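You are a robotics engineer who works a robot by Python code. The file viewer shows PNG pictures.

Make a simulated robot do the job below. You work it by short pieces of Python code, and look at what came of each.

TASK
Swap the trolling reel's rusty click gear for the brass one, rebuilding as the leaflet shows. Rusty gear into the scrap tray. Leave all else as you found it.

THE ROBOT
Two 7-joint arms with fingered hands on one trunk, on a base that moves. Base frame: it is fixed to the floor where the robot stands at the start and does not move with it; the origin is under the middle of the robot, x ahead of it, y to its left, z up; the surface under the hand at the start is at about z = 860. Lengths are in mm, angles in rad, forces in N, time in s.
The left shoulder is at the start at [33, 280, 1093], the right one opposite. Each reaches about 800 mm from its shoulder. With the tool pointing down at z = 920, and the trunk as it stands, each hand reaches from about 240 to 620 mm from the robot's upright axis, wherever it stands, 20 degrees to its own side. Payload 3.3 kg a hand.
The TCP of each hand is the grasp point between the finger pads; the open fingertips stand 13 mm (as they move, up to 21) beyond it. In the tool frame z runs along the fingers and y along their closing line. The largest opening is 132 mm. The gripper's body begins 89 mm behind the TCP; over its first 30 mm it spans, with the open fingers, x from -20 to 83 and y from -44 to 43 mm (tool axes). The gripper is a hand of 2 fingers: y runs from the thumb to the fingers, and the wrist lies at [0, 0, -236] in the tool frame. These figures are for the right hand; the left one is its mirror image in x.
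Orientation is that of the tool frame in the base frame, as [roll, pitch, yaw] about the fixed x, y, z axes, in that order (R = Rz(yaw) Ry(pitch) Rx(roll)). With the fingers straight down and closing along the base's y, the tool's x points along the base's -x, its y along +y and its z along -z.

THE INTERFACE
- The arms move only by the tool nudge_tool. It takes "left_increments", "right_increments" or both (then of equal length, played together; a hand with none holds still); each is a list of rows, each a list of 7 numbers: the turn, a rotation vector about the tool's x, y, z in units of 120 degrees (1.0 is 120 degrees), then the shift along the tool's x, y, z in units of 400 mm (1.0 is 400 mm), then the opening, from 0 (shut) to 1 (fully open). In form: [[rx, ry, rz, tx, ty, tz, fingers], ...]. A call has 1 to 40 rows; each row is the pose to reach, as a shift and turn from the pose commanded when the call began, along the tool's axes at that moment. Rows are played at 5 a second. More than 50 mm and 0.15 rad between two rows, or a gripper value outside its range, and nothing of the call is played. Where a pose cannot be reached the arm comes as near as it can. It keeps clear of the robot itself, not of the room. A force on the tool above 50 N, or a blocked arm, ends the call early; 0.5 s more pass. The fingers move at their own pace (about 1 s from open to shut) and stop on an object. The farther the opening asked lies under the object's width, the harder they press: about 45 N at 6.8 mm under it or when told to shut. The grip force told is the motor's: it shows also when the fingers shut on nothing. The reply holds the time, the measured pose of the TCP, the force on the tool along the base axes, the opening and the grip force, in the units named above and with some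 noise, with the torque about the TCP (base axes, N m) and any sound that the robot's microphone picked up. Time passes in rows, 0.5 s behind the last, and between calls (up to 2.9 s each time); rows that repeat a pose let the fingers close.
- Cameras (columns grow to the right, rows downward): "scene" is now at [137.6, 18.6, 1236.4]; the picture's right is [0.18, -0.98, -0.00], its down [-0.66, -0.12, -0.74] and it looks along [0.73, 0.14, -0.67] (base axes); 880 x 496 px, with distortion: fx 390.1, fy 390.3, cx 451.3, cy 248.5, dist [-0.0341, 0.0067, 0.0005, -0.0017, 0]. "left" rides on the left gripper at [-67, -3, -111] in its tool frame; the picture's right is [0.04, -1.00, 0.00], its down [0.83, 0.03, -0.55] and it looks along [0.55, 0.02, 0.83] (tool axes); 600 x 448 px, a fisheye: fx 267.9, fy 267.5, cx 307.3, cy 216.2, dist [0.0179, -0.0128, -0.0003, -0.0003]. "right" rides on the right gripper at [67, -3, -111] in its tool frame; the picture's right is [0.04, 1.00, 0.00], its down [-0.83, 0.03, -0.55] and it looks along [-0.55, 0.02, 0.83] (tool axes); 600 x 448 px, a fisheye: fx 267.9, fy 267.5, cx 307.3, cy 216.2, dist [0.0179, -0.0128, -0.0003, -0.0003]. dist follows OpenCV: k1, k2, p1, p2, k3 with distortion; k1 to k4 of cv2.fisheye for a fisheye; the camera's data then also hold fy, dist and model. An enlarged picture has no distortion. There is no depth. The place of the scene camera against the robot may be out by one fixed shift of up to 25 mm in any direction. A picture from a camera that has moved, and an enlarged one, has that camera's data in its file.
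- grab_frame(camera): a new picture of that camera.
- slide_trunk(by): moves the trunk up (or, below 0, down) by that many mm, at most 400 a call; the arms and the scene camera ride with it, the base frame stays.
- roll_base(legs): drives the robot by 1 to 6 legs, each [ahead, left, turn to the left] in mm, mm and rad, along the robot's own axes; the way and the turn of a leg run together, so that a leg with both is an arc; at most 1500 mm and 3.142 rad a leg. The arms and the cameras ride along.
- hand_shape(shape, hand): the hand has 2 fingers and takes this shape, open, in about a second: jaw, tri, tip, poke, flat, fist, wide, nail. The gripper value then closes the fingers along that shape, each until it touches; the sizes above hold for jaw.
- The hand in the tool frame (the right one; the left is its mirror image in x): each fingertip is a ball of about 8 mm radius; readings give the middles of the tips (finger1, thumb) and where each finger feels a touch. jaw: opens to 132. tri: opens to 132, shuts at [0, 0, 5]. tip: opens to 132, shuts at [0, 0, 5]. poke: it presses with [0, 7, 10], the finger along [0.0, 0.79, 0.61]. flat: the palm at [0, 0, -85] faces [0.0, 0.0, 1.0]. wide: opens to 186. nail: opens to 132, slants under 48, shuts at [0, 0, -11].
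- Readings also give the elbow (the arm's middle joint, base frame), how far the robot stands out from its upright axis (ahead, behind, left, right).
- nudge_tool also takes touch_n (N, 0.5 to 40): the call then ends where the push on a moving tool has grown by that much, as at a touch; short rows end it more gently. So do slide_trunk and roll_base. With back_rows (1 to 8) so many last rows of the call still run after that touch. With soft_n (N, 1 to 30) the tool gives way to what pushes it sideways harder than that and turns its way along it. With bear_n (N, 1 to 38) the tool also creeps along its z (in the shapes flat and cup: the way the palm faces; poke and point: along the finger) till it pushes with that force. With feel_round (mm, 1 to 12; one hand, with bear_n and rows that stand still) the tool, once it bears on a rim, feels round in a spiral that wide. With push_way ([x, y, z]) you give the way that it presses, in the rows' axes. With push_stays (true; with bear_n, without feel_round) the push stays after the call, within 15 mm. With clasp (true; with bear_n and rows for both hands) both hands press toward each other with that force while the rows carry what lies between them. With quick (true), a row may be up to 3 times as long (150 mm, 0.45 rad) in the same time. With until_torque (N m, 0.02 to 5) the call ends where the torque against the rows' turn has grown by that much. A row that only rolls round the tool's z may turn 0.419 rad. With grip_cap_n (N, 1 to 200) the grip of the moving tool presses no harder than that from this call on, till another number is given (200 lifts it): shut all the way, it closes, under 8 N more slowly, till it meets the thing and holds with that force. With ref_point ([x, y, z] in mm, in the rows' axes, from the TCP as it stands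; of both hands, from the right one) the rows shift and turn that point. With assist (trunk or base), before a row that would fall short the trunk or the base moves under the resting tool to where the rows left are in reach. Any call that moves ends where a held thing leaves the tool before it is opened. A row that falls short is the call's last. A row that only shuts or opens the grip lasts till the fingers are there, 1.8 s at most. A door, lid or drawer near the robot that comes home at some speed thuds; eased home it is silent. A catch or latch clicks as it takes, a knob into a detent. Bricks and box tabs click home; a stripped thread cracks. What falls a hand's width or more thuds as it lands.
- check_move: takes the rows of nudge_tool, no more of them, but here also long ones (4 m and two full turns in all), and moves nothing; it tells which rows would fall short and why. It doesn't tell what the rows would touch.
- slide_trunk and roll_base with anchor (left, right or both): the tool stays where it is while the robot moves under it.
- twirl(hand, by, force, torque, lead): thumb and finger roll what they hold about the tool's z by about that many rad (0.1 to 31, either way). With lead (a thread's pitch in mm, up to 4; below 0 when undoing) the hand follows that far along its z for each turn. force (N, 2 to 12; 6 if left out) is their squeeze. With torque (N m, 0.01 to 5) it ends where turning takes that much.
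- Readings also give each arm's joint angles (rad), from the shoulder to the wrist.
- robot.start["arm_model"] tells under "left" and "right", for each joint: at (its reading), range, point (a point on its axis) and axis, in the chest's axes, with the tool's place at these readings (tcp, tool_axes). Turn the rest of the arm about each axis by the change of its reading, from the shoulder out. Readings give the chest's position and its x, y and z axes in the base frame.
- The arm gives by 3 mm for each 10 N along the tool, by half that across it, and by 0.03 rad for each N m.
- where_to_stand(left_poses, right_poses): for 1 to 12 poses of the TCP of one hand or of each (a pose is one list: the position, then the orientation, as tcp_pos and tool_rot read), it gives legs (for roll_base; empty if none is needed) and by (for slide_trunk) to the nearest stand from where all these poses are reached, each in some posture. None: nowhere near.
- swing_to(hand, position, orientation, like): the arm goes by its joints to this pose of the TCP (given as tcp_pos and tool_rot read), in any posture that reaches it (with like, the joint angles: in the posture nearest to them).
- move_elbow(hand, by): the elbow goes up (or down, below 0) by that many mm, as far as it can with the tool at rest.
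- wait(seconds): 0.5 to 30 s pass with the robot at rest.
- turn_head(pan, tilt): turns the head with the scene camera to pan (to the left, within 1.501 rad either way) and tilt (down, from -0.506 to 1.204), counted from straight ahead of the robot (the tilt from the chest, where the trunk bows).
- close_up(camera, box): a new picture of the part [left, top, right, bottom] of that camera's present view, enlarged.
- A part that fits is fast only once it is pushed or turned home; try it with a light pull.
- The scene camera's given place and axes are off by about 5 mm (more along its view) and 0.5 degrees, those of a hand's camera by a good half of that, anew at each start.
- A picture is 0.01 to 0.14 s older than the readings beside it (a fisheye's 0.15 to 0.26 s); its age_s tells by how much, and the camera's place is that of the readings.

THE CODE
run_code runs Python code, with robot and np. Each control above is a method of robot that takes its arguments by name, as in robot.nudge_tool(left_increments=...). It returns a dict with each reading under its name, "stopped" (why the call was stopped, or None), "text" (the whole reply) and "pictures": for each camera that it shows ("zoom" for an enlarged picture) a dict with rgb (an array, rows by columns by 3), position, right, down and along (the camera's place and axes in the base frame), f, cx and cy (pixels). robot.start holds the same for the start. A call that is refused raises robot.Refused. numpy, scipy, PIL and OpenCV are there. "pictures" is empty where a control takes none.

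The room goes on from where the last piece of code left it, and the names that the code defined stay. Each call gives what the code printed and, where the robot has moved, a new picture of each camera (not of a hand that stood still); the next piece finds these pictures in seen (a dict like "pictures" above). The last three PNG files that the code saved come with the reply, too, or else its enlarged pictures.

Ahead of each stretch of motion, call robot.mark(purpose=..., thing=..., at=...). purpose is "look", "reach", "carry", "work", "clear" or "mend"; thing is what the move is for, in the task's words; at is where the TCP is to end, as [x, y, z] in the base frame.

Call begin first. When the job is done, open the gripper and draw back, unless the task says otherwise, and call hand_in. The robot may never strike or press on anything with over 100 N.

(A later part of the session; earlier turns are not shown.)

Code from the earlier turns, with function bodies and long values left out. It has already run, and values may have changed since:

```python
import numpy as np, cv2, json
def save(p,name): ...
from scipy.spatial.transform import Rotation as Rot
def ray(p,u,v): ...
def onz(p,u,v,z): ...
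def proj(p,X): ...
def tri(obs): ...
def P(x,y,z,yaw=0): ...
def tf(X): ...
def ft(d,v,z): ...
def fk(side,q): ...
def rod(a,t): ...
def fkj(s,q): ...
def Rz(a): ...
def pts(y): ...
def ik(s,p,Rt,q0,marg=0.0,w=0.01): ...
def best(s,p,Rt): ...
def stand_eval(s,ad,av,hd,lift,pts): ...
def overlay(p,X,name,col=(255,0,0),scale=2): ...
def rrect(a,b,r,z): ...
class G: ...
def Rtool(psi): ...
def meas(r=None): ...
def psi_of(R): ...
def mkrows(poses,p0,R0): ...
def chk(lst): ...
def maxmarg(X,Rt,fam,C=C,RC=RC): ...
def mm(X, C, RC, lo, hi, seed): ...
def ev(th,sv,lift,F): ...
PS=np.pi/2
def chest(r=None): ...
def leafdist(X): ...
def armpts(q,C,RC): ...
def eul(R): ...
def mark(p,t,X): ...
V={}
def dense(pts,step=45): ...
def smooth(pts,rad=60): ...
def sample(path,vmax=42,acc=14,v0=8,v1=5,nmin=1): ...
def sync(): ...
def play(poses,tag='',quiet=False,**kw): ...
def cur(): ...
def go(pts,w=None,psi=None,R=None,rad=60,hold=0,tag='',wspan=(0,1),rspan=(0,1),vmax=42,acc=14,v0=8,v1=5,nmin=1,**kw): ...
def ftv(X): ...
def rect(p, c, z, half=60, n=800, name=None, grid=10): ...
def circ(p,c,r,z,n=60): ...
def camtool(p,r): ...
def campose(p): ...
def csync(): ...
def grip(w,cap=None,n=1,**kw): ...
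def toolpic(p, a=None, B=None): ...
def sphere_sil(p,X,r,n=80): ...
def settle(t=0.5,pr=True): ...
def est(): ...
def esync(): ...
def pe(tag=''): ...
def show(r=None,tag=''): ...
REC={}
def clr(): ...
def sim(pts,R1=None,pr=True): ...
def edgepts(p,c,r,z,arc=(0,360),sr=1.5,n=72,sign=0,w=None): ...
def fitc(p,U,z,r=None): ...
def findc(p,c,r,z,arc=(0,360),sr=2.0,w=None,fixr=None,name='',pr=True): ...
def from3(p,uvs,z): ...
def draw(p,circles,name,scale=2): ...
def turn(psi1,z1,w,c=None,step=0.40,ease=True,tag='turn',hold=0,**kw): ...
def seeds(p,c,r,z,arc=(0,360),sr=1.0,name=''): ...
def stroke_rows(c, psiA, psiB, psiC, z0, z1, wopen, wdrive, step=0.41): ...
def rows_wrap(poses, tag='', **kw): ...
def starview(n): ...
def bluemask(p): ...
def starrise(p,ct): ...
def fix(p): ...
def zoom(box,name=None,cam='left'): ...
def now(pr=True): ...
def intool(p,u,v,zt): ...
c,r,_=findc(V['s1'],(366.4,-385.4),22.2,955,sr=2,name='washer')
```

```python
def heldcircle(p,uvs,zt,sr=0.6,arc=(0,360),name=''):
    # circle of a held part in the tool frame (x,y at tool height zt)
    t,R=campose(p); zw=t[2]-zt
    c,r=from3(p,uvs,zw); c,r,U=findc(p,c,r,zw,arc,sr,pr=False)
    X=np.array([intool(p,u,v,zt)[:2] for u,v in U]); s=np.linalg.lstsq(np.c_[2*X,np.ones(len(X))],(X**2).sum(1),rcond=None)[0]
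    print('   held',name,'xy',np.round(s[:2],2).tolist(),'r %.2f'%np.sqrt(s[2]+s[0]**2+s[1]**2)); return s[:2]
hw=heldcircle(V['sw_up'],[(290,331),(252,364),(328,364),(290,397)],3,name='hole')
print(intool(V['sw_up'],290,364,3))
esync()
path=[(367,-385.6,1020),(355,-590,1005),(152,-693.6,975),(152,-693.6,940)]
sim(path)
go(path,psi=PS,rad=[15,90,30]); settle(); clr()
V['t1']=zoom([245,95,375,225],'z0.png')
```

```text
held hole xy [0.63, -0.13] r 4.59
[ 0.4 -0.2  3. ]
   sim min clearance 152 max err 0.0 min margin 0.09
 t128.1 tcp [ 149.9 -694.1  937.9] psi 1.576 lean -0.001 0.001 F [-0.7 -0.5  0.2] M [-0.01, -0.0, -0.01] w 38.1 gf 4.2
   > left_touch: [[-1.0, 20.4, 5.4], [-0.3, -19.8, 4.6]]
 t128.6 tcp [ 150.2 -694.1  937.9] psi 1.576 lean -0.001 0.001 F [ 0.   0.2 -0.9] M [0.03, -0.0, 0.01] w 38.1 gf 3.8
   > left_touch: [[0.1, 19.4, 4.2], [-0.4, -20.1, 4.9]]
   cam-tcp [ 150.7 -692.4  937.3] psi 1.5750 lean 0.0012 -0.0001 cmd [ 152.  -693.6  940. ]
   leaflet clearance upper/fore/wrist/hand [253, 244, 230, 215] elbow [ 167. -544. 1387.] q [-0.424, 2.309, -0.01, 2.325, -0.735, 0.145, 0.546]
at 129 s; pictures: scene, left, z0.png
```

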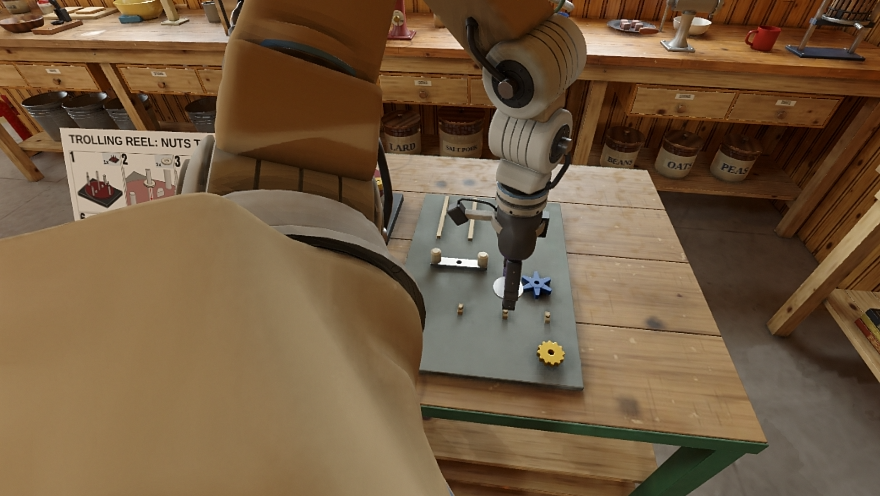

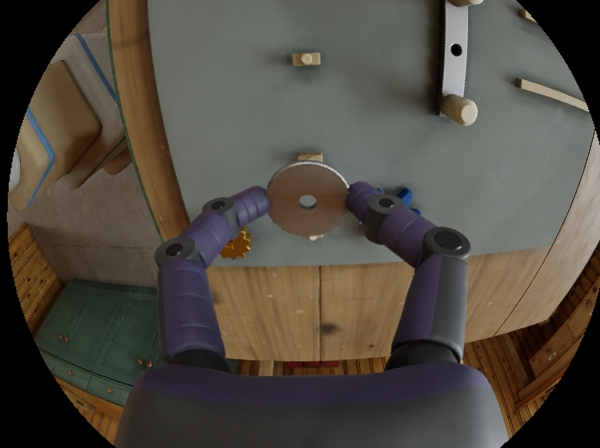

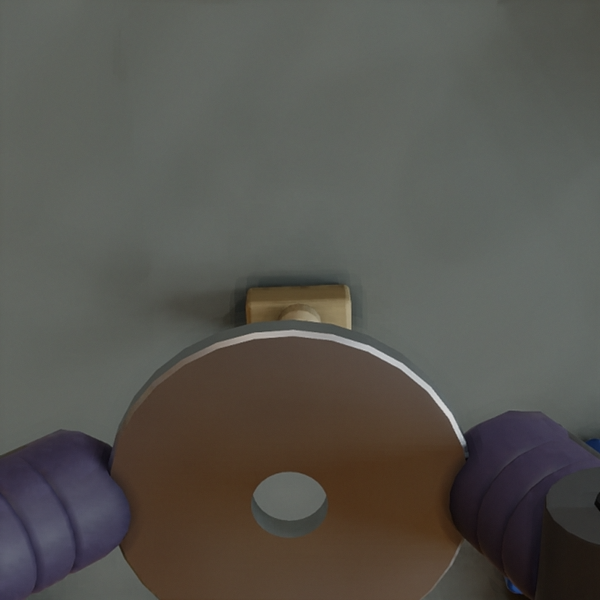

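```python
V['t2']=zoom([270,25,345,100],'z0.png')
u,v=proj(V['t2'],ft(152.1,-624.1,880))[0]
c2,r2,_=findc(V['t2'],(152.5,-624.1),2.4,880,sr=1.5,name='peg2 top'); draw(V['t2'],[(c2,r2,880)],'z0.png')
print(tf(onz(V['t1'],301,327,880)),tf(onz(V['t1'],299,298,876.5)))
```

```text
circle peg2 top z 880 c [152.87, -623.7] r 3.19 res 0.13 n 72
[ 152.8 -692.3  880. ] [ 152.6 -688.8  876.5]
at 129 s; pictures: z0.png
```

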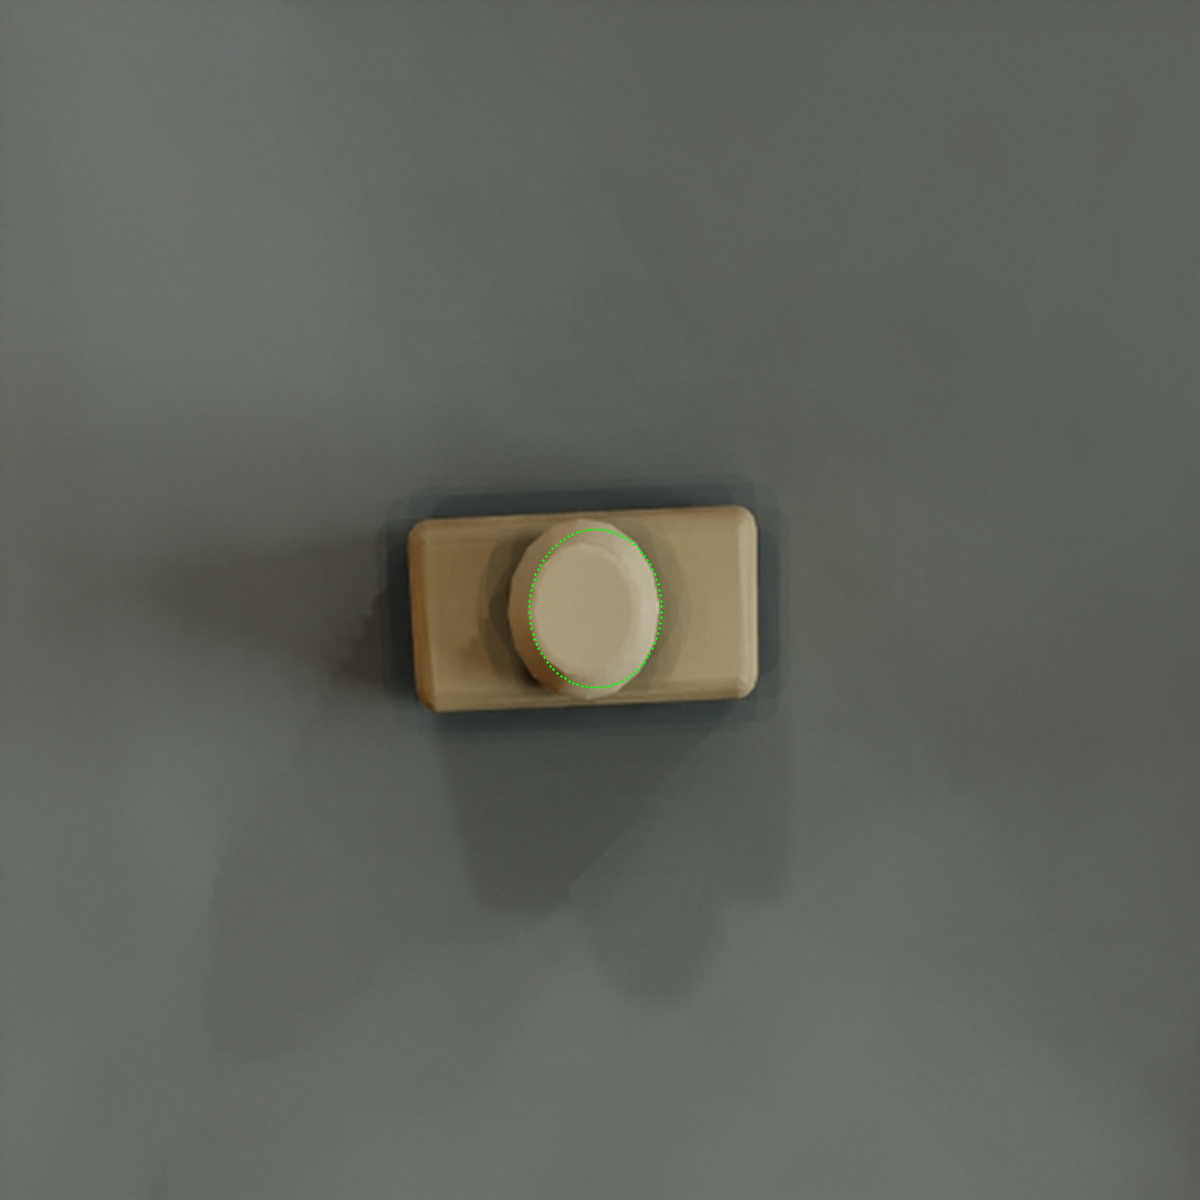

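```python
csync()
go([(152.5,-692.5,893)],psi=PS,vmax=18,quiet=True)
go([(152.5,-692.5,878)],vmax=2,v0=2,v1=2,touch_n=1.5); pe()
zoom([245,125,375,255],'z0.png');
```

```text
t131.6 tcp [ 151.6 -693.5  883.2] psi 1.566 lean -0.004 0.001 F [-0.6 -0.6 -0.2] M [0.01, -0.01, -0.02] w 38.0 gf 3.6
   > left_touch: [[0.1, 18.9, 5.5], [0.0, -19.6, 5.1]]
   > stopped in row 7 (left hand): the force on the tool changed by as much as was asked; the commanded pose now lies on the row's line, as far along as the tool got
   est  [ 152.  -692.8  883.7] psi 1.565 lean -0.003 0.002 cmd [ 151.6 -693.5  883.2] tips [[0.1, 26.2, 5.1], [-0.2, -26.8, 3.7]]
at 132 s; pictures: scene, left, z0.png
```

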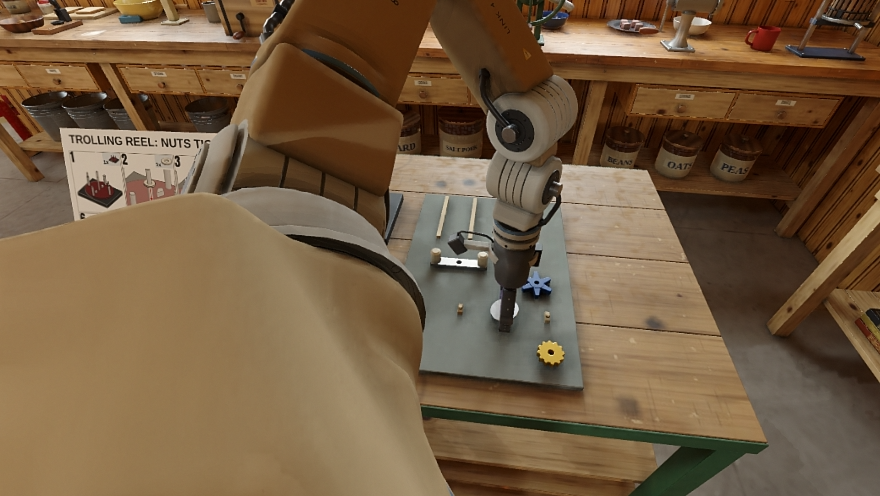

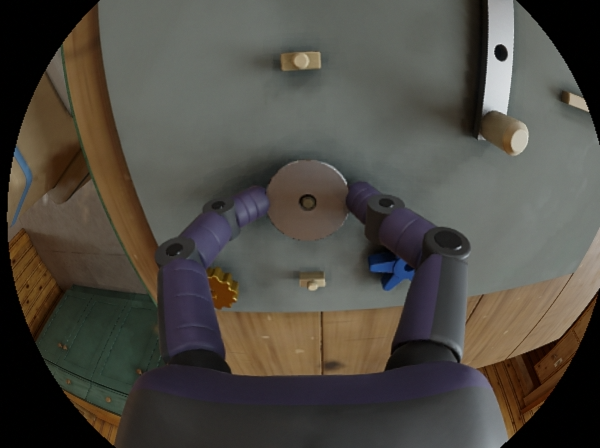

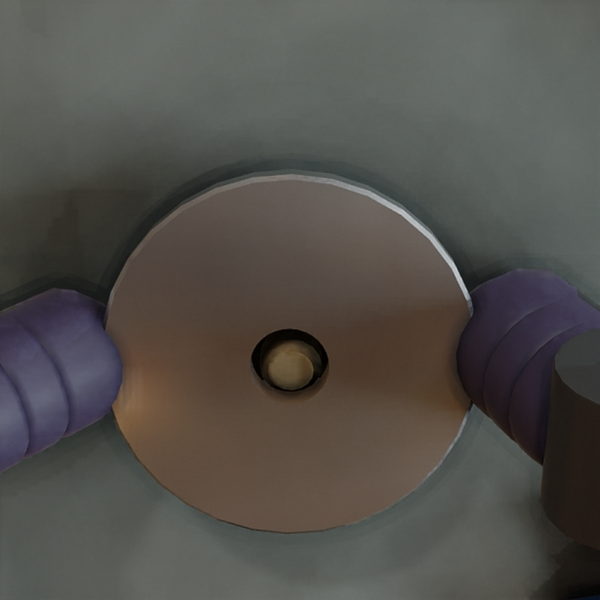

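```python
REC['sw_rest']=tf(est()[0]); mark('clear','steel washer',(152,-693,930))
grip(52,n=2); settle(); V['sw_rest']=zoom([245,125,375,255],'z0.png')
```

```text
grip t132.7 tcp [ 151.7 -693.3  883.1] psi 1.566 lean -0.004 0.003 F [-0.2 -0.4  0. ] M [0.0, -0.01, 0.01] w 51.5 gf 0.0
 t133.2 tcp [ 151.7 -693.4  883.2] psi 1.566 lean -0.004 0.003 F [-0.3 -0.  -0.1] M [0.02, -0.0, 0.0] w 51.5 gf 0.1
   cam-tcp [ 152.5 -691.8  884.3] psi 1.5646 lean -0.0029 0.0027 cmd [ 151.6 -693.5  883.2]
at 133 s; pictures: scene, left, z0.png
```

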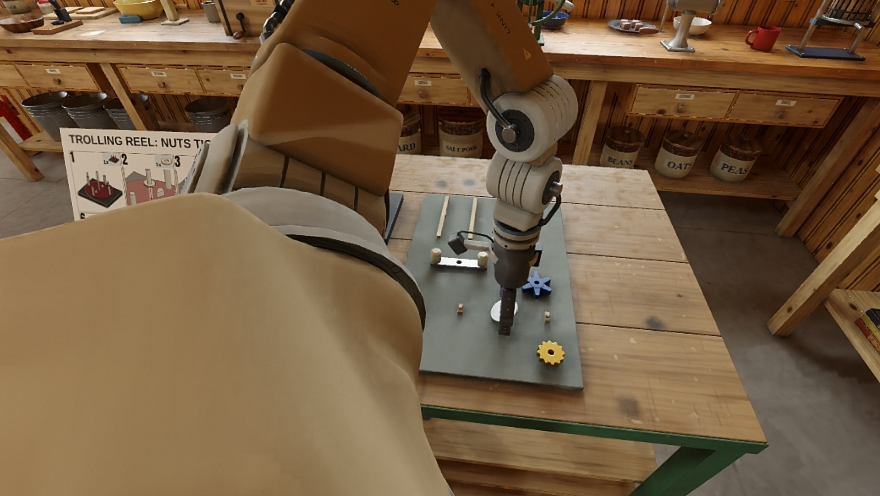

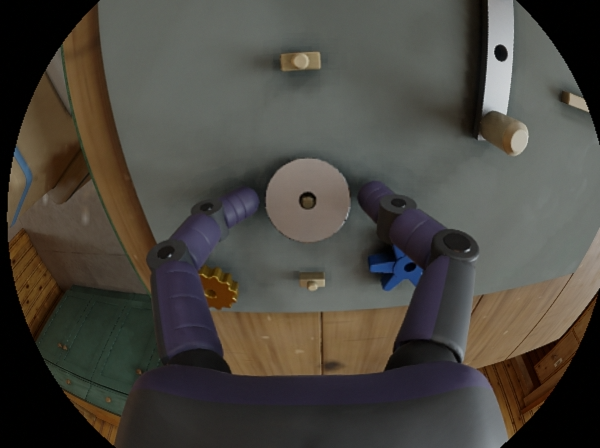

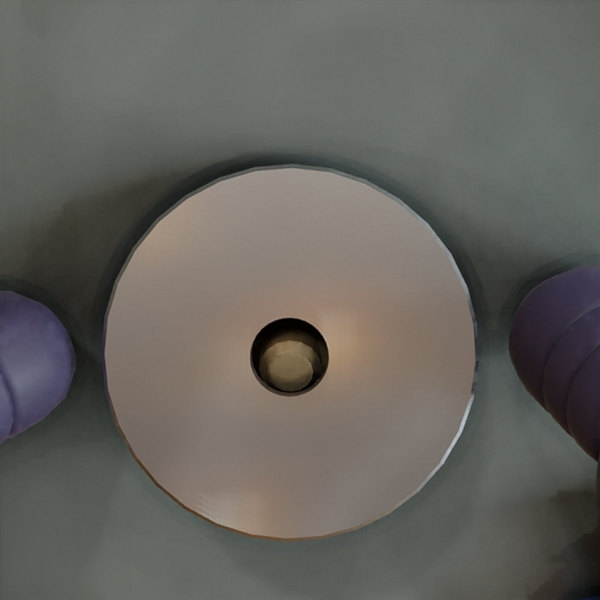

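```python
mark('mend','steel washer',(151.7,-694.6,883.6))
x=cur(); R0=G.cmd[1]
grip(37,cap=3,n=2)
play([(ft(x[0],x[1]-0.7,x[2]+0.4),R0,37/132),(ft(x[0],x[1]-1.3,x[2]+0.4),R0,37/132),(ft(x[0],x[1]-1.3,x[2]+0.4),R0,37/132),(ft(x[0],x[1]-1.3,x[2]+0.4),R0,52/132),(ft(x[0],x[1]-1.3,x[2]+0.4),R0,52/132)],'shift')
settle(); V['sw_rest']=zoom([245,125,375,255],'z0.png')
```

```text
grip t134.4 tcp [ 151.7 -693.4  883. ] psi 1.566 lean -0.004 0.003 F [-0.1 -0.  -0.1] M [0.01, -0.01, -0.02] w 40.6 gf 2.8
   > left_touch: [[0.3, 21.2, 4.1], [0.2, -20.3, 3.3]]
shift t136.2 tcp [ 151.2 -694.   885.5] psi 1.566 lean -0.004 0.003 F [ 0.3 -0.  -0. ] M [-0.03, -0.02, -0.03] w 51.5 gf 0.0
 t136.7 tcp [ 151.2 -694.   885.5] psi 1.566 lean -0.004 0.003 F [-0.  -0.1  0.2] M [0.01, -0.02, 0.0] w 52.0 gf 0.0
   cam-tcp [ 152.3 -694.7  884.4] psi 1.5640 lean -0.0014 0.0021 cmd [ 151.6 -694.8  883.6]
at 137 s; pictures: scene, z0.png
```

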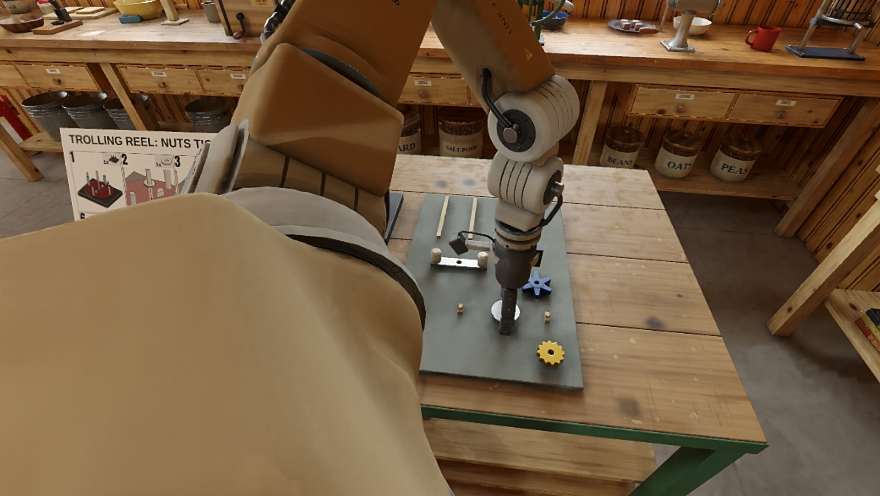

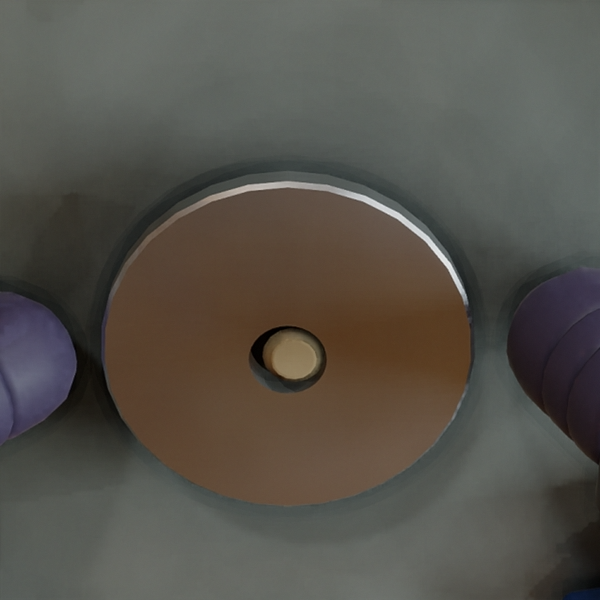

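```python
REC['sw_rest']=tf(est()[0]); mark('reach','brown washer',(366.4,-385.4,954))
esync()
path=[(152,-694,950),(355,-590,1010),(366.4,-385.4,1015),(366.4,-385.4,968)]
go(path,psi=PS,w=48,rad=[30,90,20]); settle()
V['u1']=zoom([245,125,375,255],'z0.png')
```

```text
t140.1 tcp [ 365.4 -385.9  968.7] psi 1.574 lean 0.004 0.002 F [-0.2  0.3 -0.5] M [0.01, -0.02, -0.01] w 50.0 gf 0.1
 t140.6 tcp [ 365.9 -386.1  968.9] psi 1.574 lean 0.004 0.003 F [-0.4 -0.2 -0.3] M [0.01, 0.03, 0.02] w 50.0 gf 0.0
   cam-tcp [ 364.7 -385.1  969.2] psi 1.5721 lean 0.0044 0.0028 cmd [ 366.4 -385.4  968. ]
at 141 s; pictures: scene, left, z0.png
```

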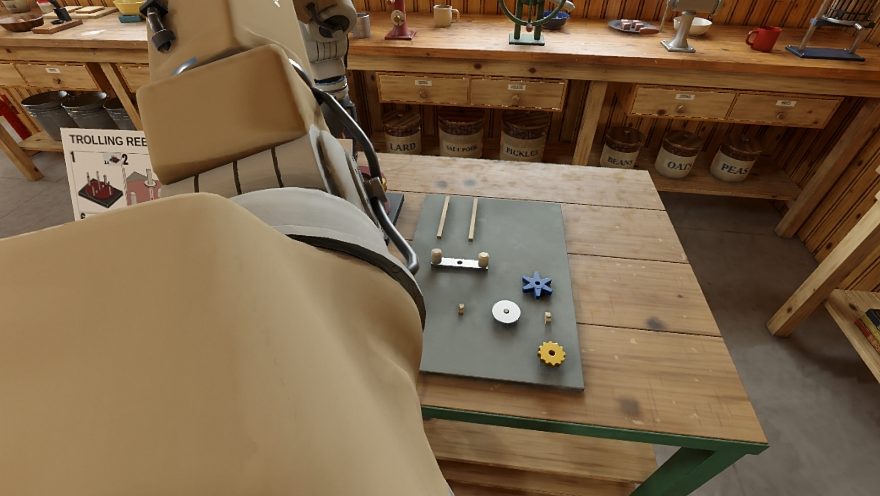

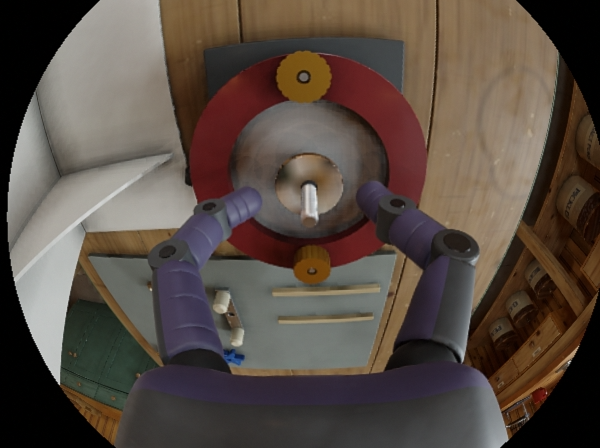

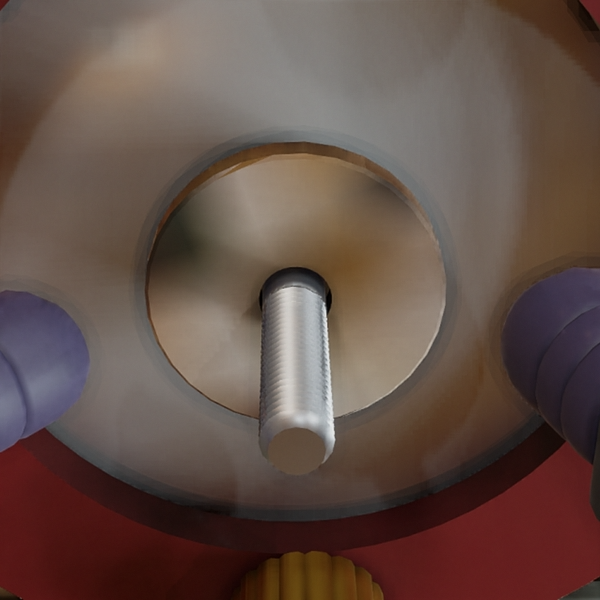

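```python
def tipfit(p,uv,z=986,pr=True):
    c=tf(onz(p,*uv,z))[:2]; return findc(p,c,2.87,z,sr=0.5,name='tip',pr=pr)[0]
ct=tipfit(V['u1'],(296,451))
c,r=from3(V['u1'],[(296,157),(149,295),(445,295),(230,408)],951); cw,rw,_=findc(V['u1'],c,r,951,sr=0.4,name='bw')
csync()
go([(cw[0],(cw[1]+ct[1])/2,954.5)],psi=PS,w=45,vmax=10)
mark('carry','brown washer',(152,-624,884))
grip(30.5,cap=4,n=3); REC['bw_on']=pe(); V['bw_grip']=zoom([245,125,375,255],'z0.png')
if G.st.get('left_touch') and G.st['left_finger_force']>1.5:
    x=cur(); go([(x[0],x[1],1005)],vmax=9,v0=2,v1=6,acc=2)
    V['bw_up']=zoom([245,125,375,255],'z1.png')
```

```text
circle tip z 986 c [365.54, -384.11] r 2.94 res 0.04 n 72
   circle bw z 951 c [365.89, -384.79] r 18.82 res 0.06 n 65
 t141.4 tcp [ 367.6 -384.8  954.7] psi 1.571 lean -0.010 0.002 F [ 0.6 -1.1 -0.4] M [0.03, 0.01, 0.01] w 44.0 gf 0.0
grip t142.6 tcp [ 367.5 -384.6  955.2] psi 1.571 lean -0.008 0.002 F [-0.   0.2  0.1] M [-0.01, -0.0, 0.0] w 32.4 gf 4.2
   > left_touch: [[-0.4, 17.7, 4.9], [-1.5, -17.7, 4.9]]
   est  [ 367.9 -384.9  954.9] psi 1.571 lean -0.007 0.002 cmd [ 365.9 -384.4  954.5] tips [[-0.4, 24.4, 5.2], [0.2, -24.0, 5.1]]
 t144.7 tcp [ 368.2 -386.3 1004.4] psi 1.571 lean -0.008 0.002 F [-0.1  0.6  0.7] M [-0.0, -0.02, 0.03] w 32.2 gf 4.2
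   > left_touch: [[0.3, 17.5, 4.8], [-1.1, -16.5, 4.4]]
at 145 s; pictures: scene, left, z0.png, z1.png
```

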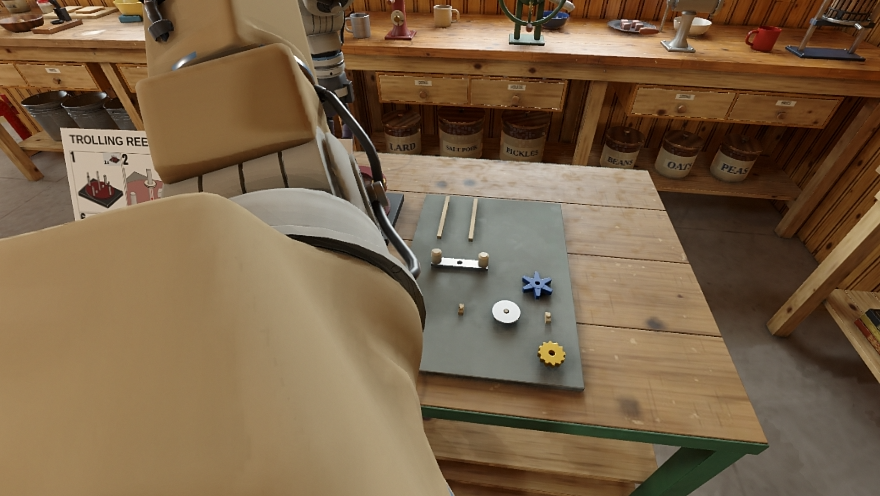

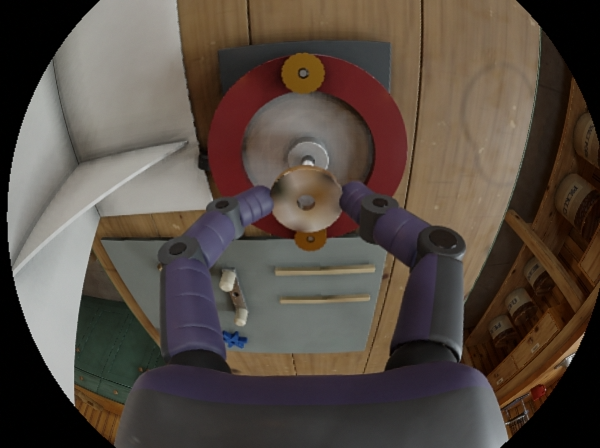

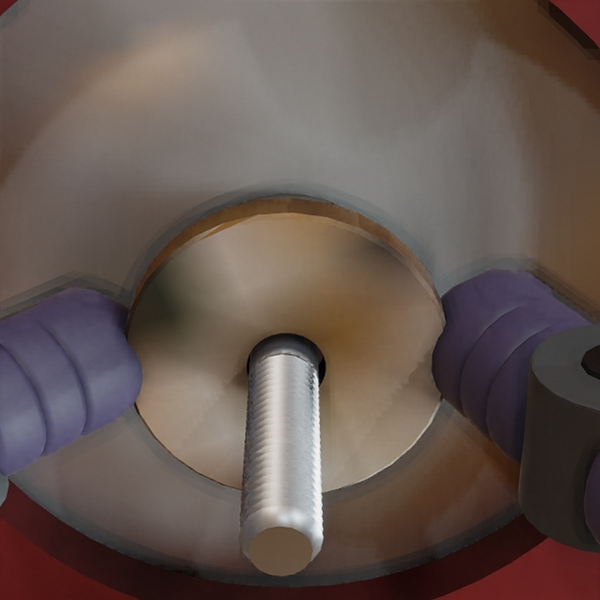

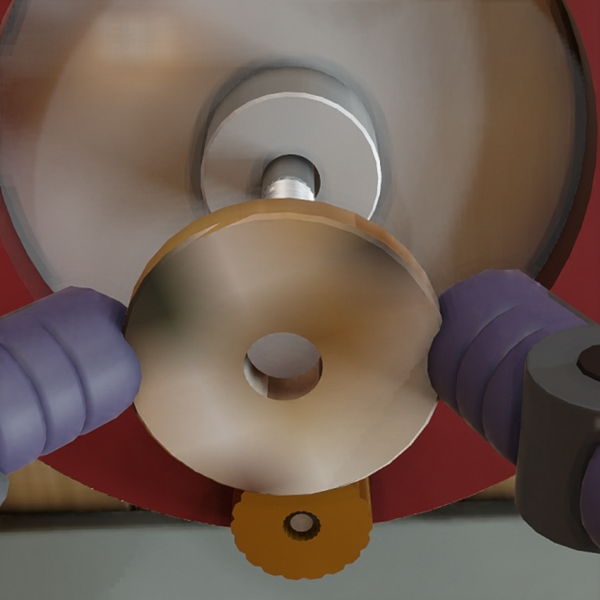

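```python
def play(poses,tag='',quiet=False,**kw):
    p0,R0=G.cmd; rows=mkrows(poses,p0,R0)
    r=robot.nudge_tool(left_increments=rows,**kw); G.st=r; G.g=poses[-1][2]
    turned=max(np.linalg.norm(x[:3]) for x in rows)>0.01
    if r['stopped'] or any(k in kw for k in ('bear_n','soft_n')):
        p,R=meas(); G.cmd=(p,R if (turned or 'soft_n' in kw) else poses[-1][1].copy())
    else: G.cmd=(poses[-1][0].copy(),poses[-1][1].copy())
    G.log.append((tag,tf(poses[-1][0]),r['text']))
    if not quiet: show(r,tag)
    return r
def csync(): G.cmd=(now(False)[0],G.cmd[1])
def esync(): G.cmd=(est()[0],G.cmd[1])
hb=heldcircle(V['bw_up'],[(283,333),(244,366),(322,366),(283,400)],2.5,name='hole')
t,R=est(); G.cmd=(t,G.cmd[1]@Rot.from_rotvec(0.5*Rot.from_matrix(G.cmd[1].T@R).as_rotvec()).as_matrix())
T2=(152.1+hb[1],-624.3+hb[0])
path=[(367,-385.6,1020),(355,-580,1005),(200,-640,960),(*T2,925),(*T2,891)]
sim(path)
go(path,psi=PS,rad=[15,90,40,20],v1=4); settle(); clr()
V['v1']=zoom([275,160,345,230],'z0.png')
```

```text
held hole xy [0.41, 0.64] r 4.57
   sim min clearance 149 max err 0.0 min margin 0.12
 t148.0 tcp [ 152.2 -622.7  893.3] psi 1.573 lean 0.002 0.002 F [-0.1  0.2 -0.2] M [0.0, 0.02, -0.01] w 31.9 gf 4.2
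   > left_touch: [[0.0, 17.6, 5.4], [0.6, -16.9, 5.3]]
 t148.5 tcp [ 152.3 -622.6  893.4] psi 1.573 lean 0.002 0.002 F [ 0.1 -0.4 -0.1] M [-0.03, -0.01, 0.01] w 31.9 gf 3.7
   > left_touch: [[0.4, 18.1, 5.0], [0.7, -16.8, 5.0]]
   cam-tcp [ 152.3 -621.3  891.3] psi 1.5726 lean 0.0030 -0.0006 cmd [ 152.7 -623.9  891. ]
   leaflet clearance upper/fore/wrist/hand [210, 167, 156, 145] elbow [ 187. -482. 1340.] q [-0.258, 2.065, -0.326, 2.402, -0.801, -0.087, 0.339]
at 148 s; pictures: scene, left, z0.png
```

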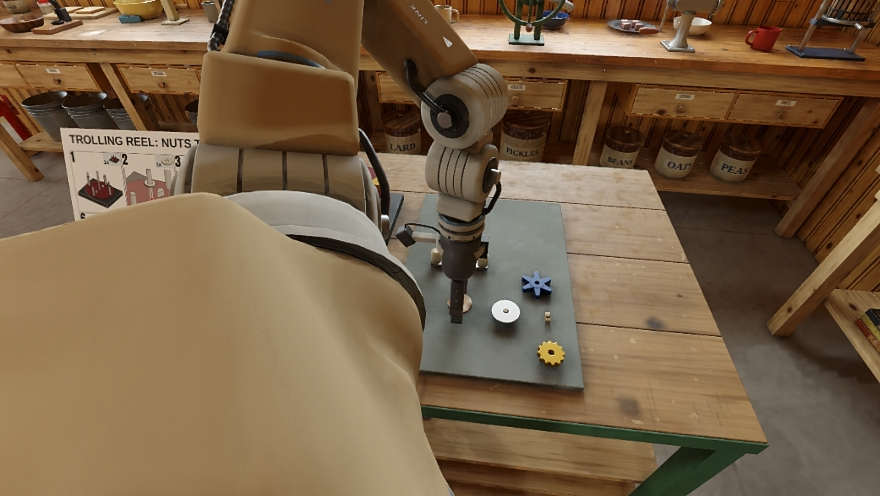

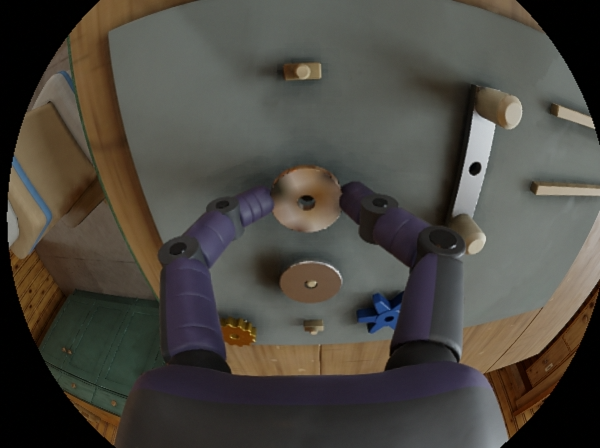

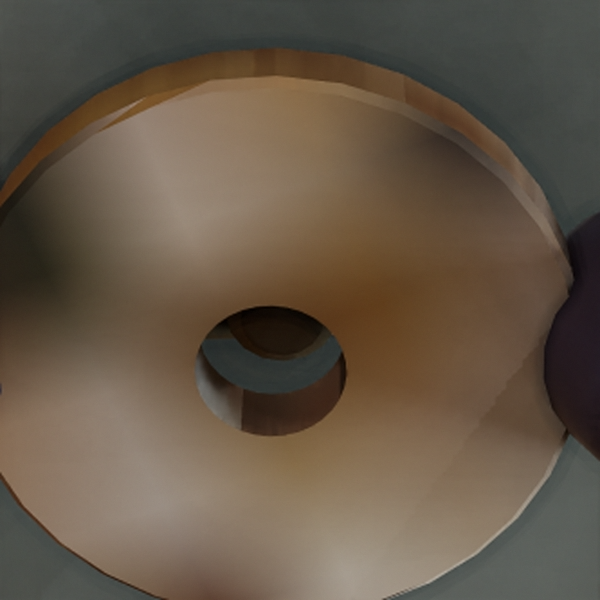

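```python
V['v2']=zoom([265,35,340,110],'z0.png')
def pegfit(p,c,z=879,sr=2.0):
    # outer rim of the peg against the darker block
    return findc(p,c,3.5,z,sr=sr,w=[-1,-1,-1],fixr=None,name='peg')[:2]
c1,r1=pegfit(V['v2'],(151.6,-559)); draw(V['v2'],[(c1,r1,879)],'z0.png')
print('far edge of peg2',tf(onz(V['v1'],279,360,879)),'-> centre v',tf(onz(V['v1'],279,360,879))[1]+3.55)
print('hole',intool(V['v1'],271,371,2.5))
```

```text
circle peg z 879 c [152.91, -558.56] r 3.21 res 0.14 n 72
far edge of peg2 [ 152.1 -626.8  879. ] -> centre v -623.205177633442
hole [0.4 0.5 2.5]
at 148 s; pictures: z0.png
```

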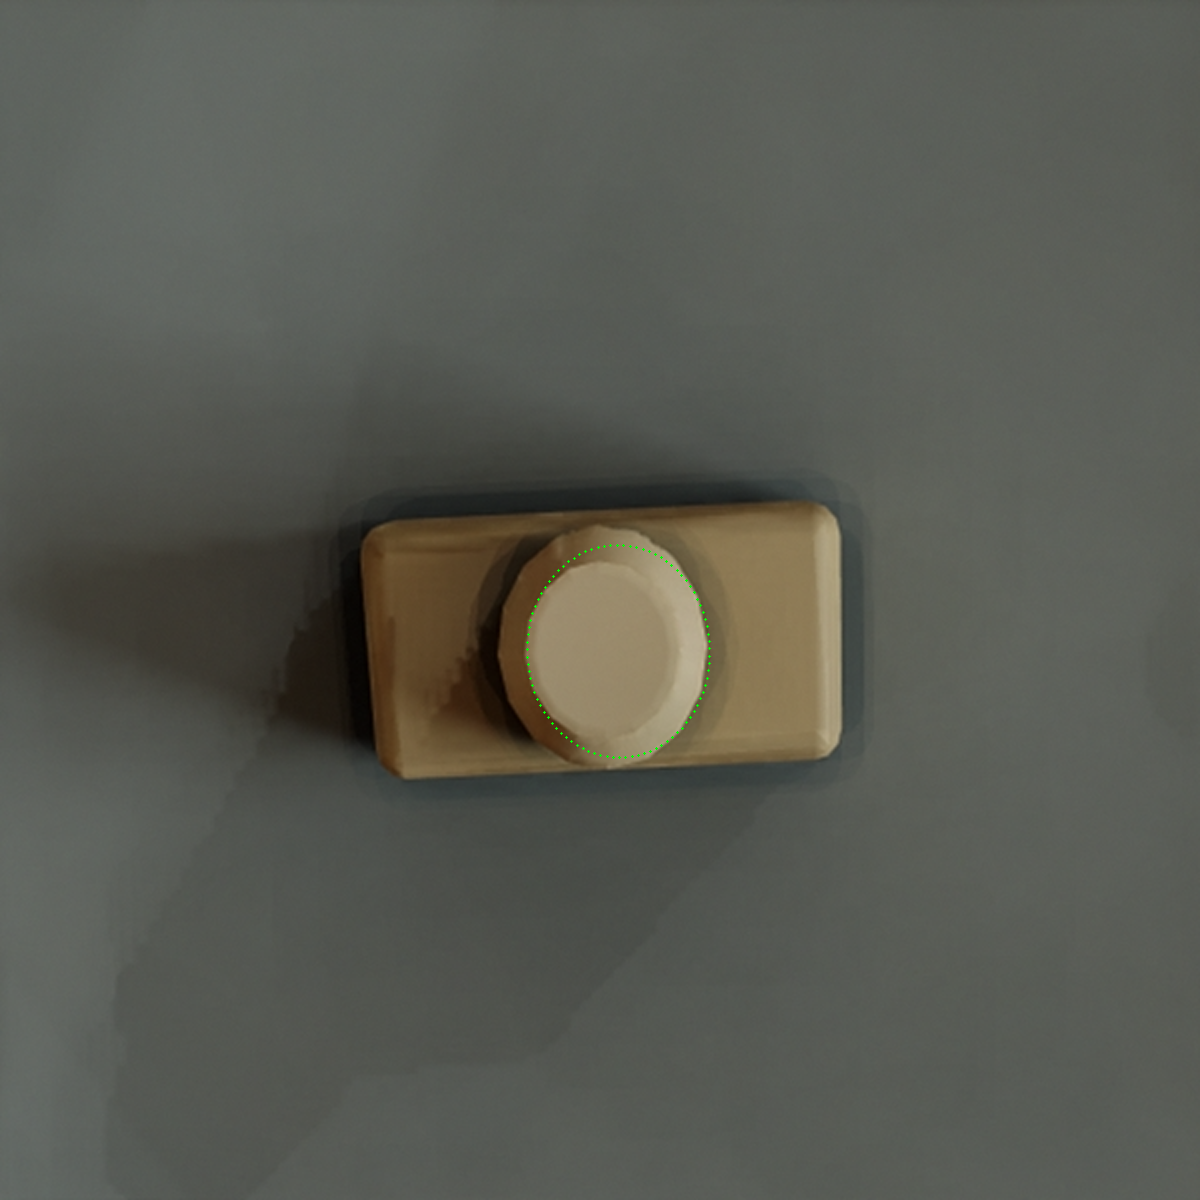

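```python
csync()
go([(152.6,-622.8,890),(152.6,-622.8,880)],rad=0.3,vmax=1.6,v0=1.6,v1=1.6,touch_n=1.5); REC['bw_rest']=pe()
zoom([245,125,375,255],'z0.png');
```

```text
t150.6 tcp [ 153.  -625.6  883.7] psi 1.573 lean 0.002 0.002 F [-0.3  0.2  0.4] M [-0.01, -0.02, -0.02] w 31.9 gf 5.0
   > left_touch: [[0.9, 17.9, 5.2], [-0.6, -16.9, 5.3]]
   > stopped in row 8 (left hand): the force on the tool changed by as much as was asked; the commanded pose now lies on the row's line, as far along as the tool got
   est  [ 152.9 -624.4  882.9] psi 1.573 lean 0.003 0.001 cmd [ 153.  -625.6  883.7] tips [[0.3, 24.2, 4.7], [0.2, -24.0, 5.1]]
at 151 s; pictures: scene, left, z0.png
```

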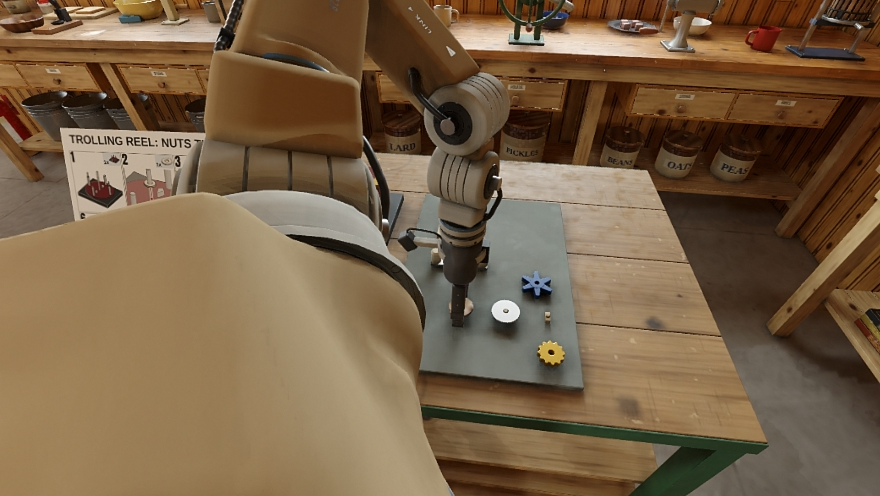

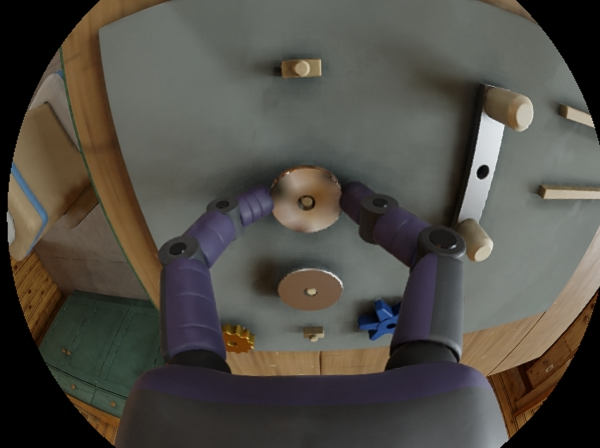

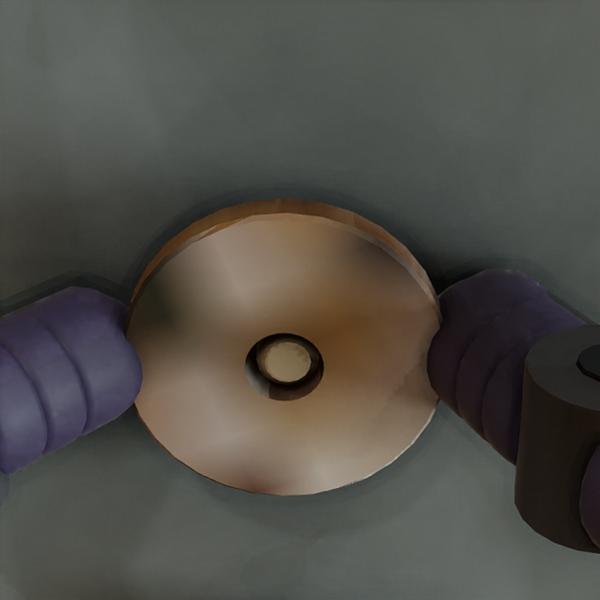

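```python
mark('clear','brown washer',(152.9,-624.4,940))
x=cur(); play([(ft(x[0],x[1],x[2]+0.5),G.cmd[1],46/132)]*2,'open',quiet=True)
V['bw_rest']=zoom([245,125,375,255],'z1.png')
p=G.pic
for uv,xx in [((223,205),-11),((381,203),-11),((178,249),-13),((443,240),-13)]:
    o,d=ray(toolpic(p),*uv); print(o+d*(xx-o[0])/d[0])
NR=np.array([366.4,-444.0]); NL=np.array([366.6,-326.0])
mark('reach','right thumb nut',(*NR,959))
esync()
go([(153,-624.4,935),(330,-600,1000),(*NR,1015),(*NR,1000)],psi=PS,w=132,wspan=(0.3,1),rad=[25,80,10])
r=robot.hand_shape(shape='tip',hand='left'); G.st=r; G.g=1.0; show(); now()
V['w1']=zoom([235,70,385,220],'z0.png')
```

```text
[-11.   37.1 -15.6]
[-11.  -31.6 -18.5]
[-13.   45.2 -48.1]
[-13.  -47.6 -47.7]
 t154.6 tcp [ 365.9 -443.7 1001.2] psi 1.573 lean -0.001 -0.000 F [ 0.5  0.  -0.4] M [0.02, 0.04, -0.02] w 132.0 gf 0.1
 t155.5 tcp [ 366.1 -443.2 1000.7] psi 1.573 lean 0.002 0.002 F [-0.4  0.4  0. ] M [-0.02, -0.03, 0.02] w 132.0 gf 0.1
   cam-tcp [ 367.2 -443.8 1001.3] psi 1.5722 lean 0.0032 0.0005 cmd [ 366.4 -444.  1000. ]
at 155 s; pictures: scene, left, z1.png, z0.png
```

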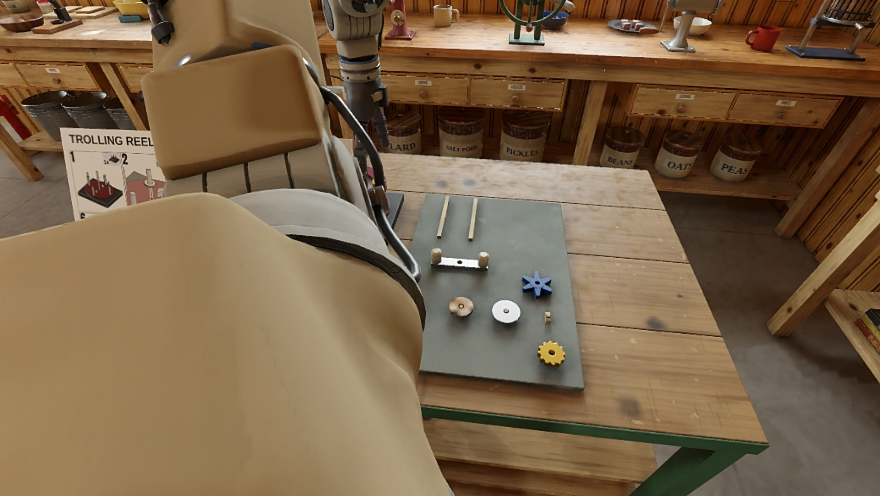

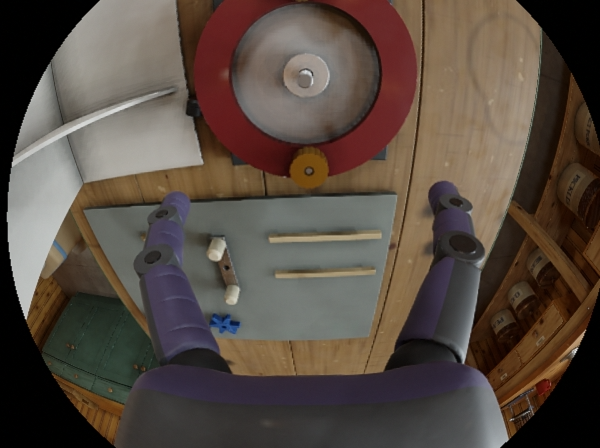

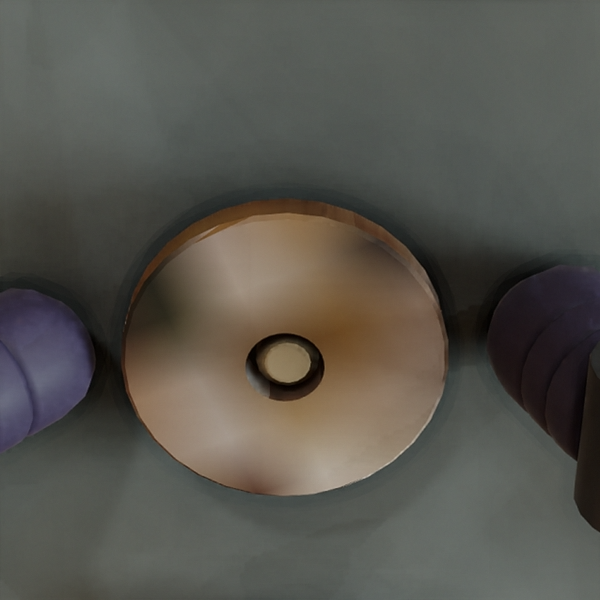

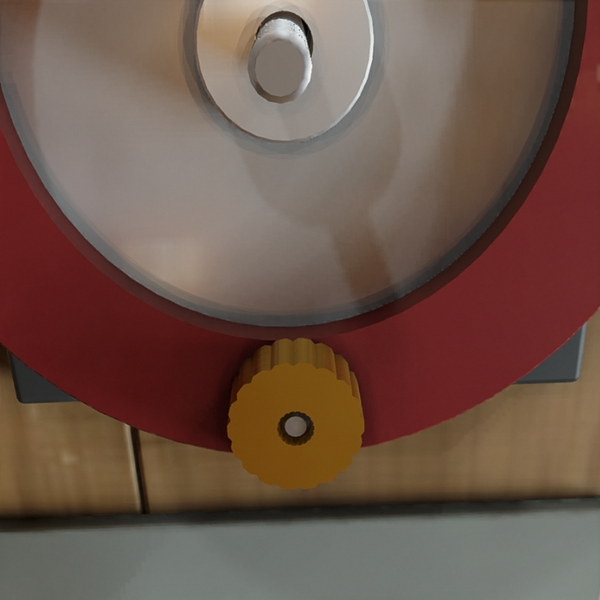

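```python
ct=tipfit(V['w1'],(280,67))
c,r=from3(V['w1'],[(296,366),(229,428),(363,428),(296,490)],959); cn,rn,_=findc(V['w1'],c,r,959,sr=0.6,name='nut'); print(tf(onz(V['w1'],296,427,958)))
csync()
go([(cn[0],ct[1]-58.5,959)],psi=PS,w=34,wspan=(0,0.7),vmax=12,nmin=6); settle()
V['x1']=zoom([260,140,360,240],'z0.png')
```

```text
circle tip z 986 c [368.34, -385.34] r 3.07 res 0.04 n 70
   circle nut z 959 c [368.35, -444.48] r 12.25 res 0.10 n 72
[ 368.5 -444.7  958. ]
 t157.1 tcp [ 367.  -443.8  959. ] psi 1.573 lean 0.002 0.002 F [-0.6  0.2  0.7] M [0.03, 0.02, 0.0] w 50.2 gf 0.1
   > left_touch: [[1.4, 29.2, 14.3], -]
 t157.8 tcp [ 367.  -443.8  958.7] psi 1.573 lean 0.002 0.002 F [-0.5  0.2  0. ] M [-0.04, 0.05, -0.02] w 34.1 gf 0.0
   cam-tcp [ 367.1 -443.7  959.3] psi 1.5733 lean 0.0031 0.0001 cmd [ 368.4 -443.8  959. ]
at 158 s; pictures: scene, left, z0.png
```

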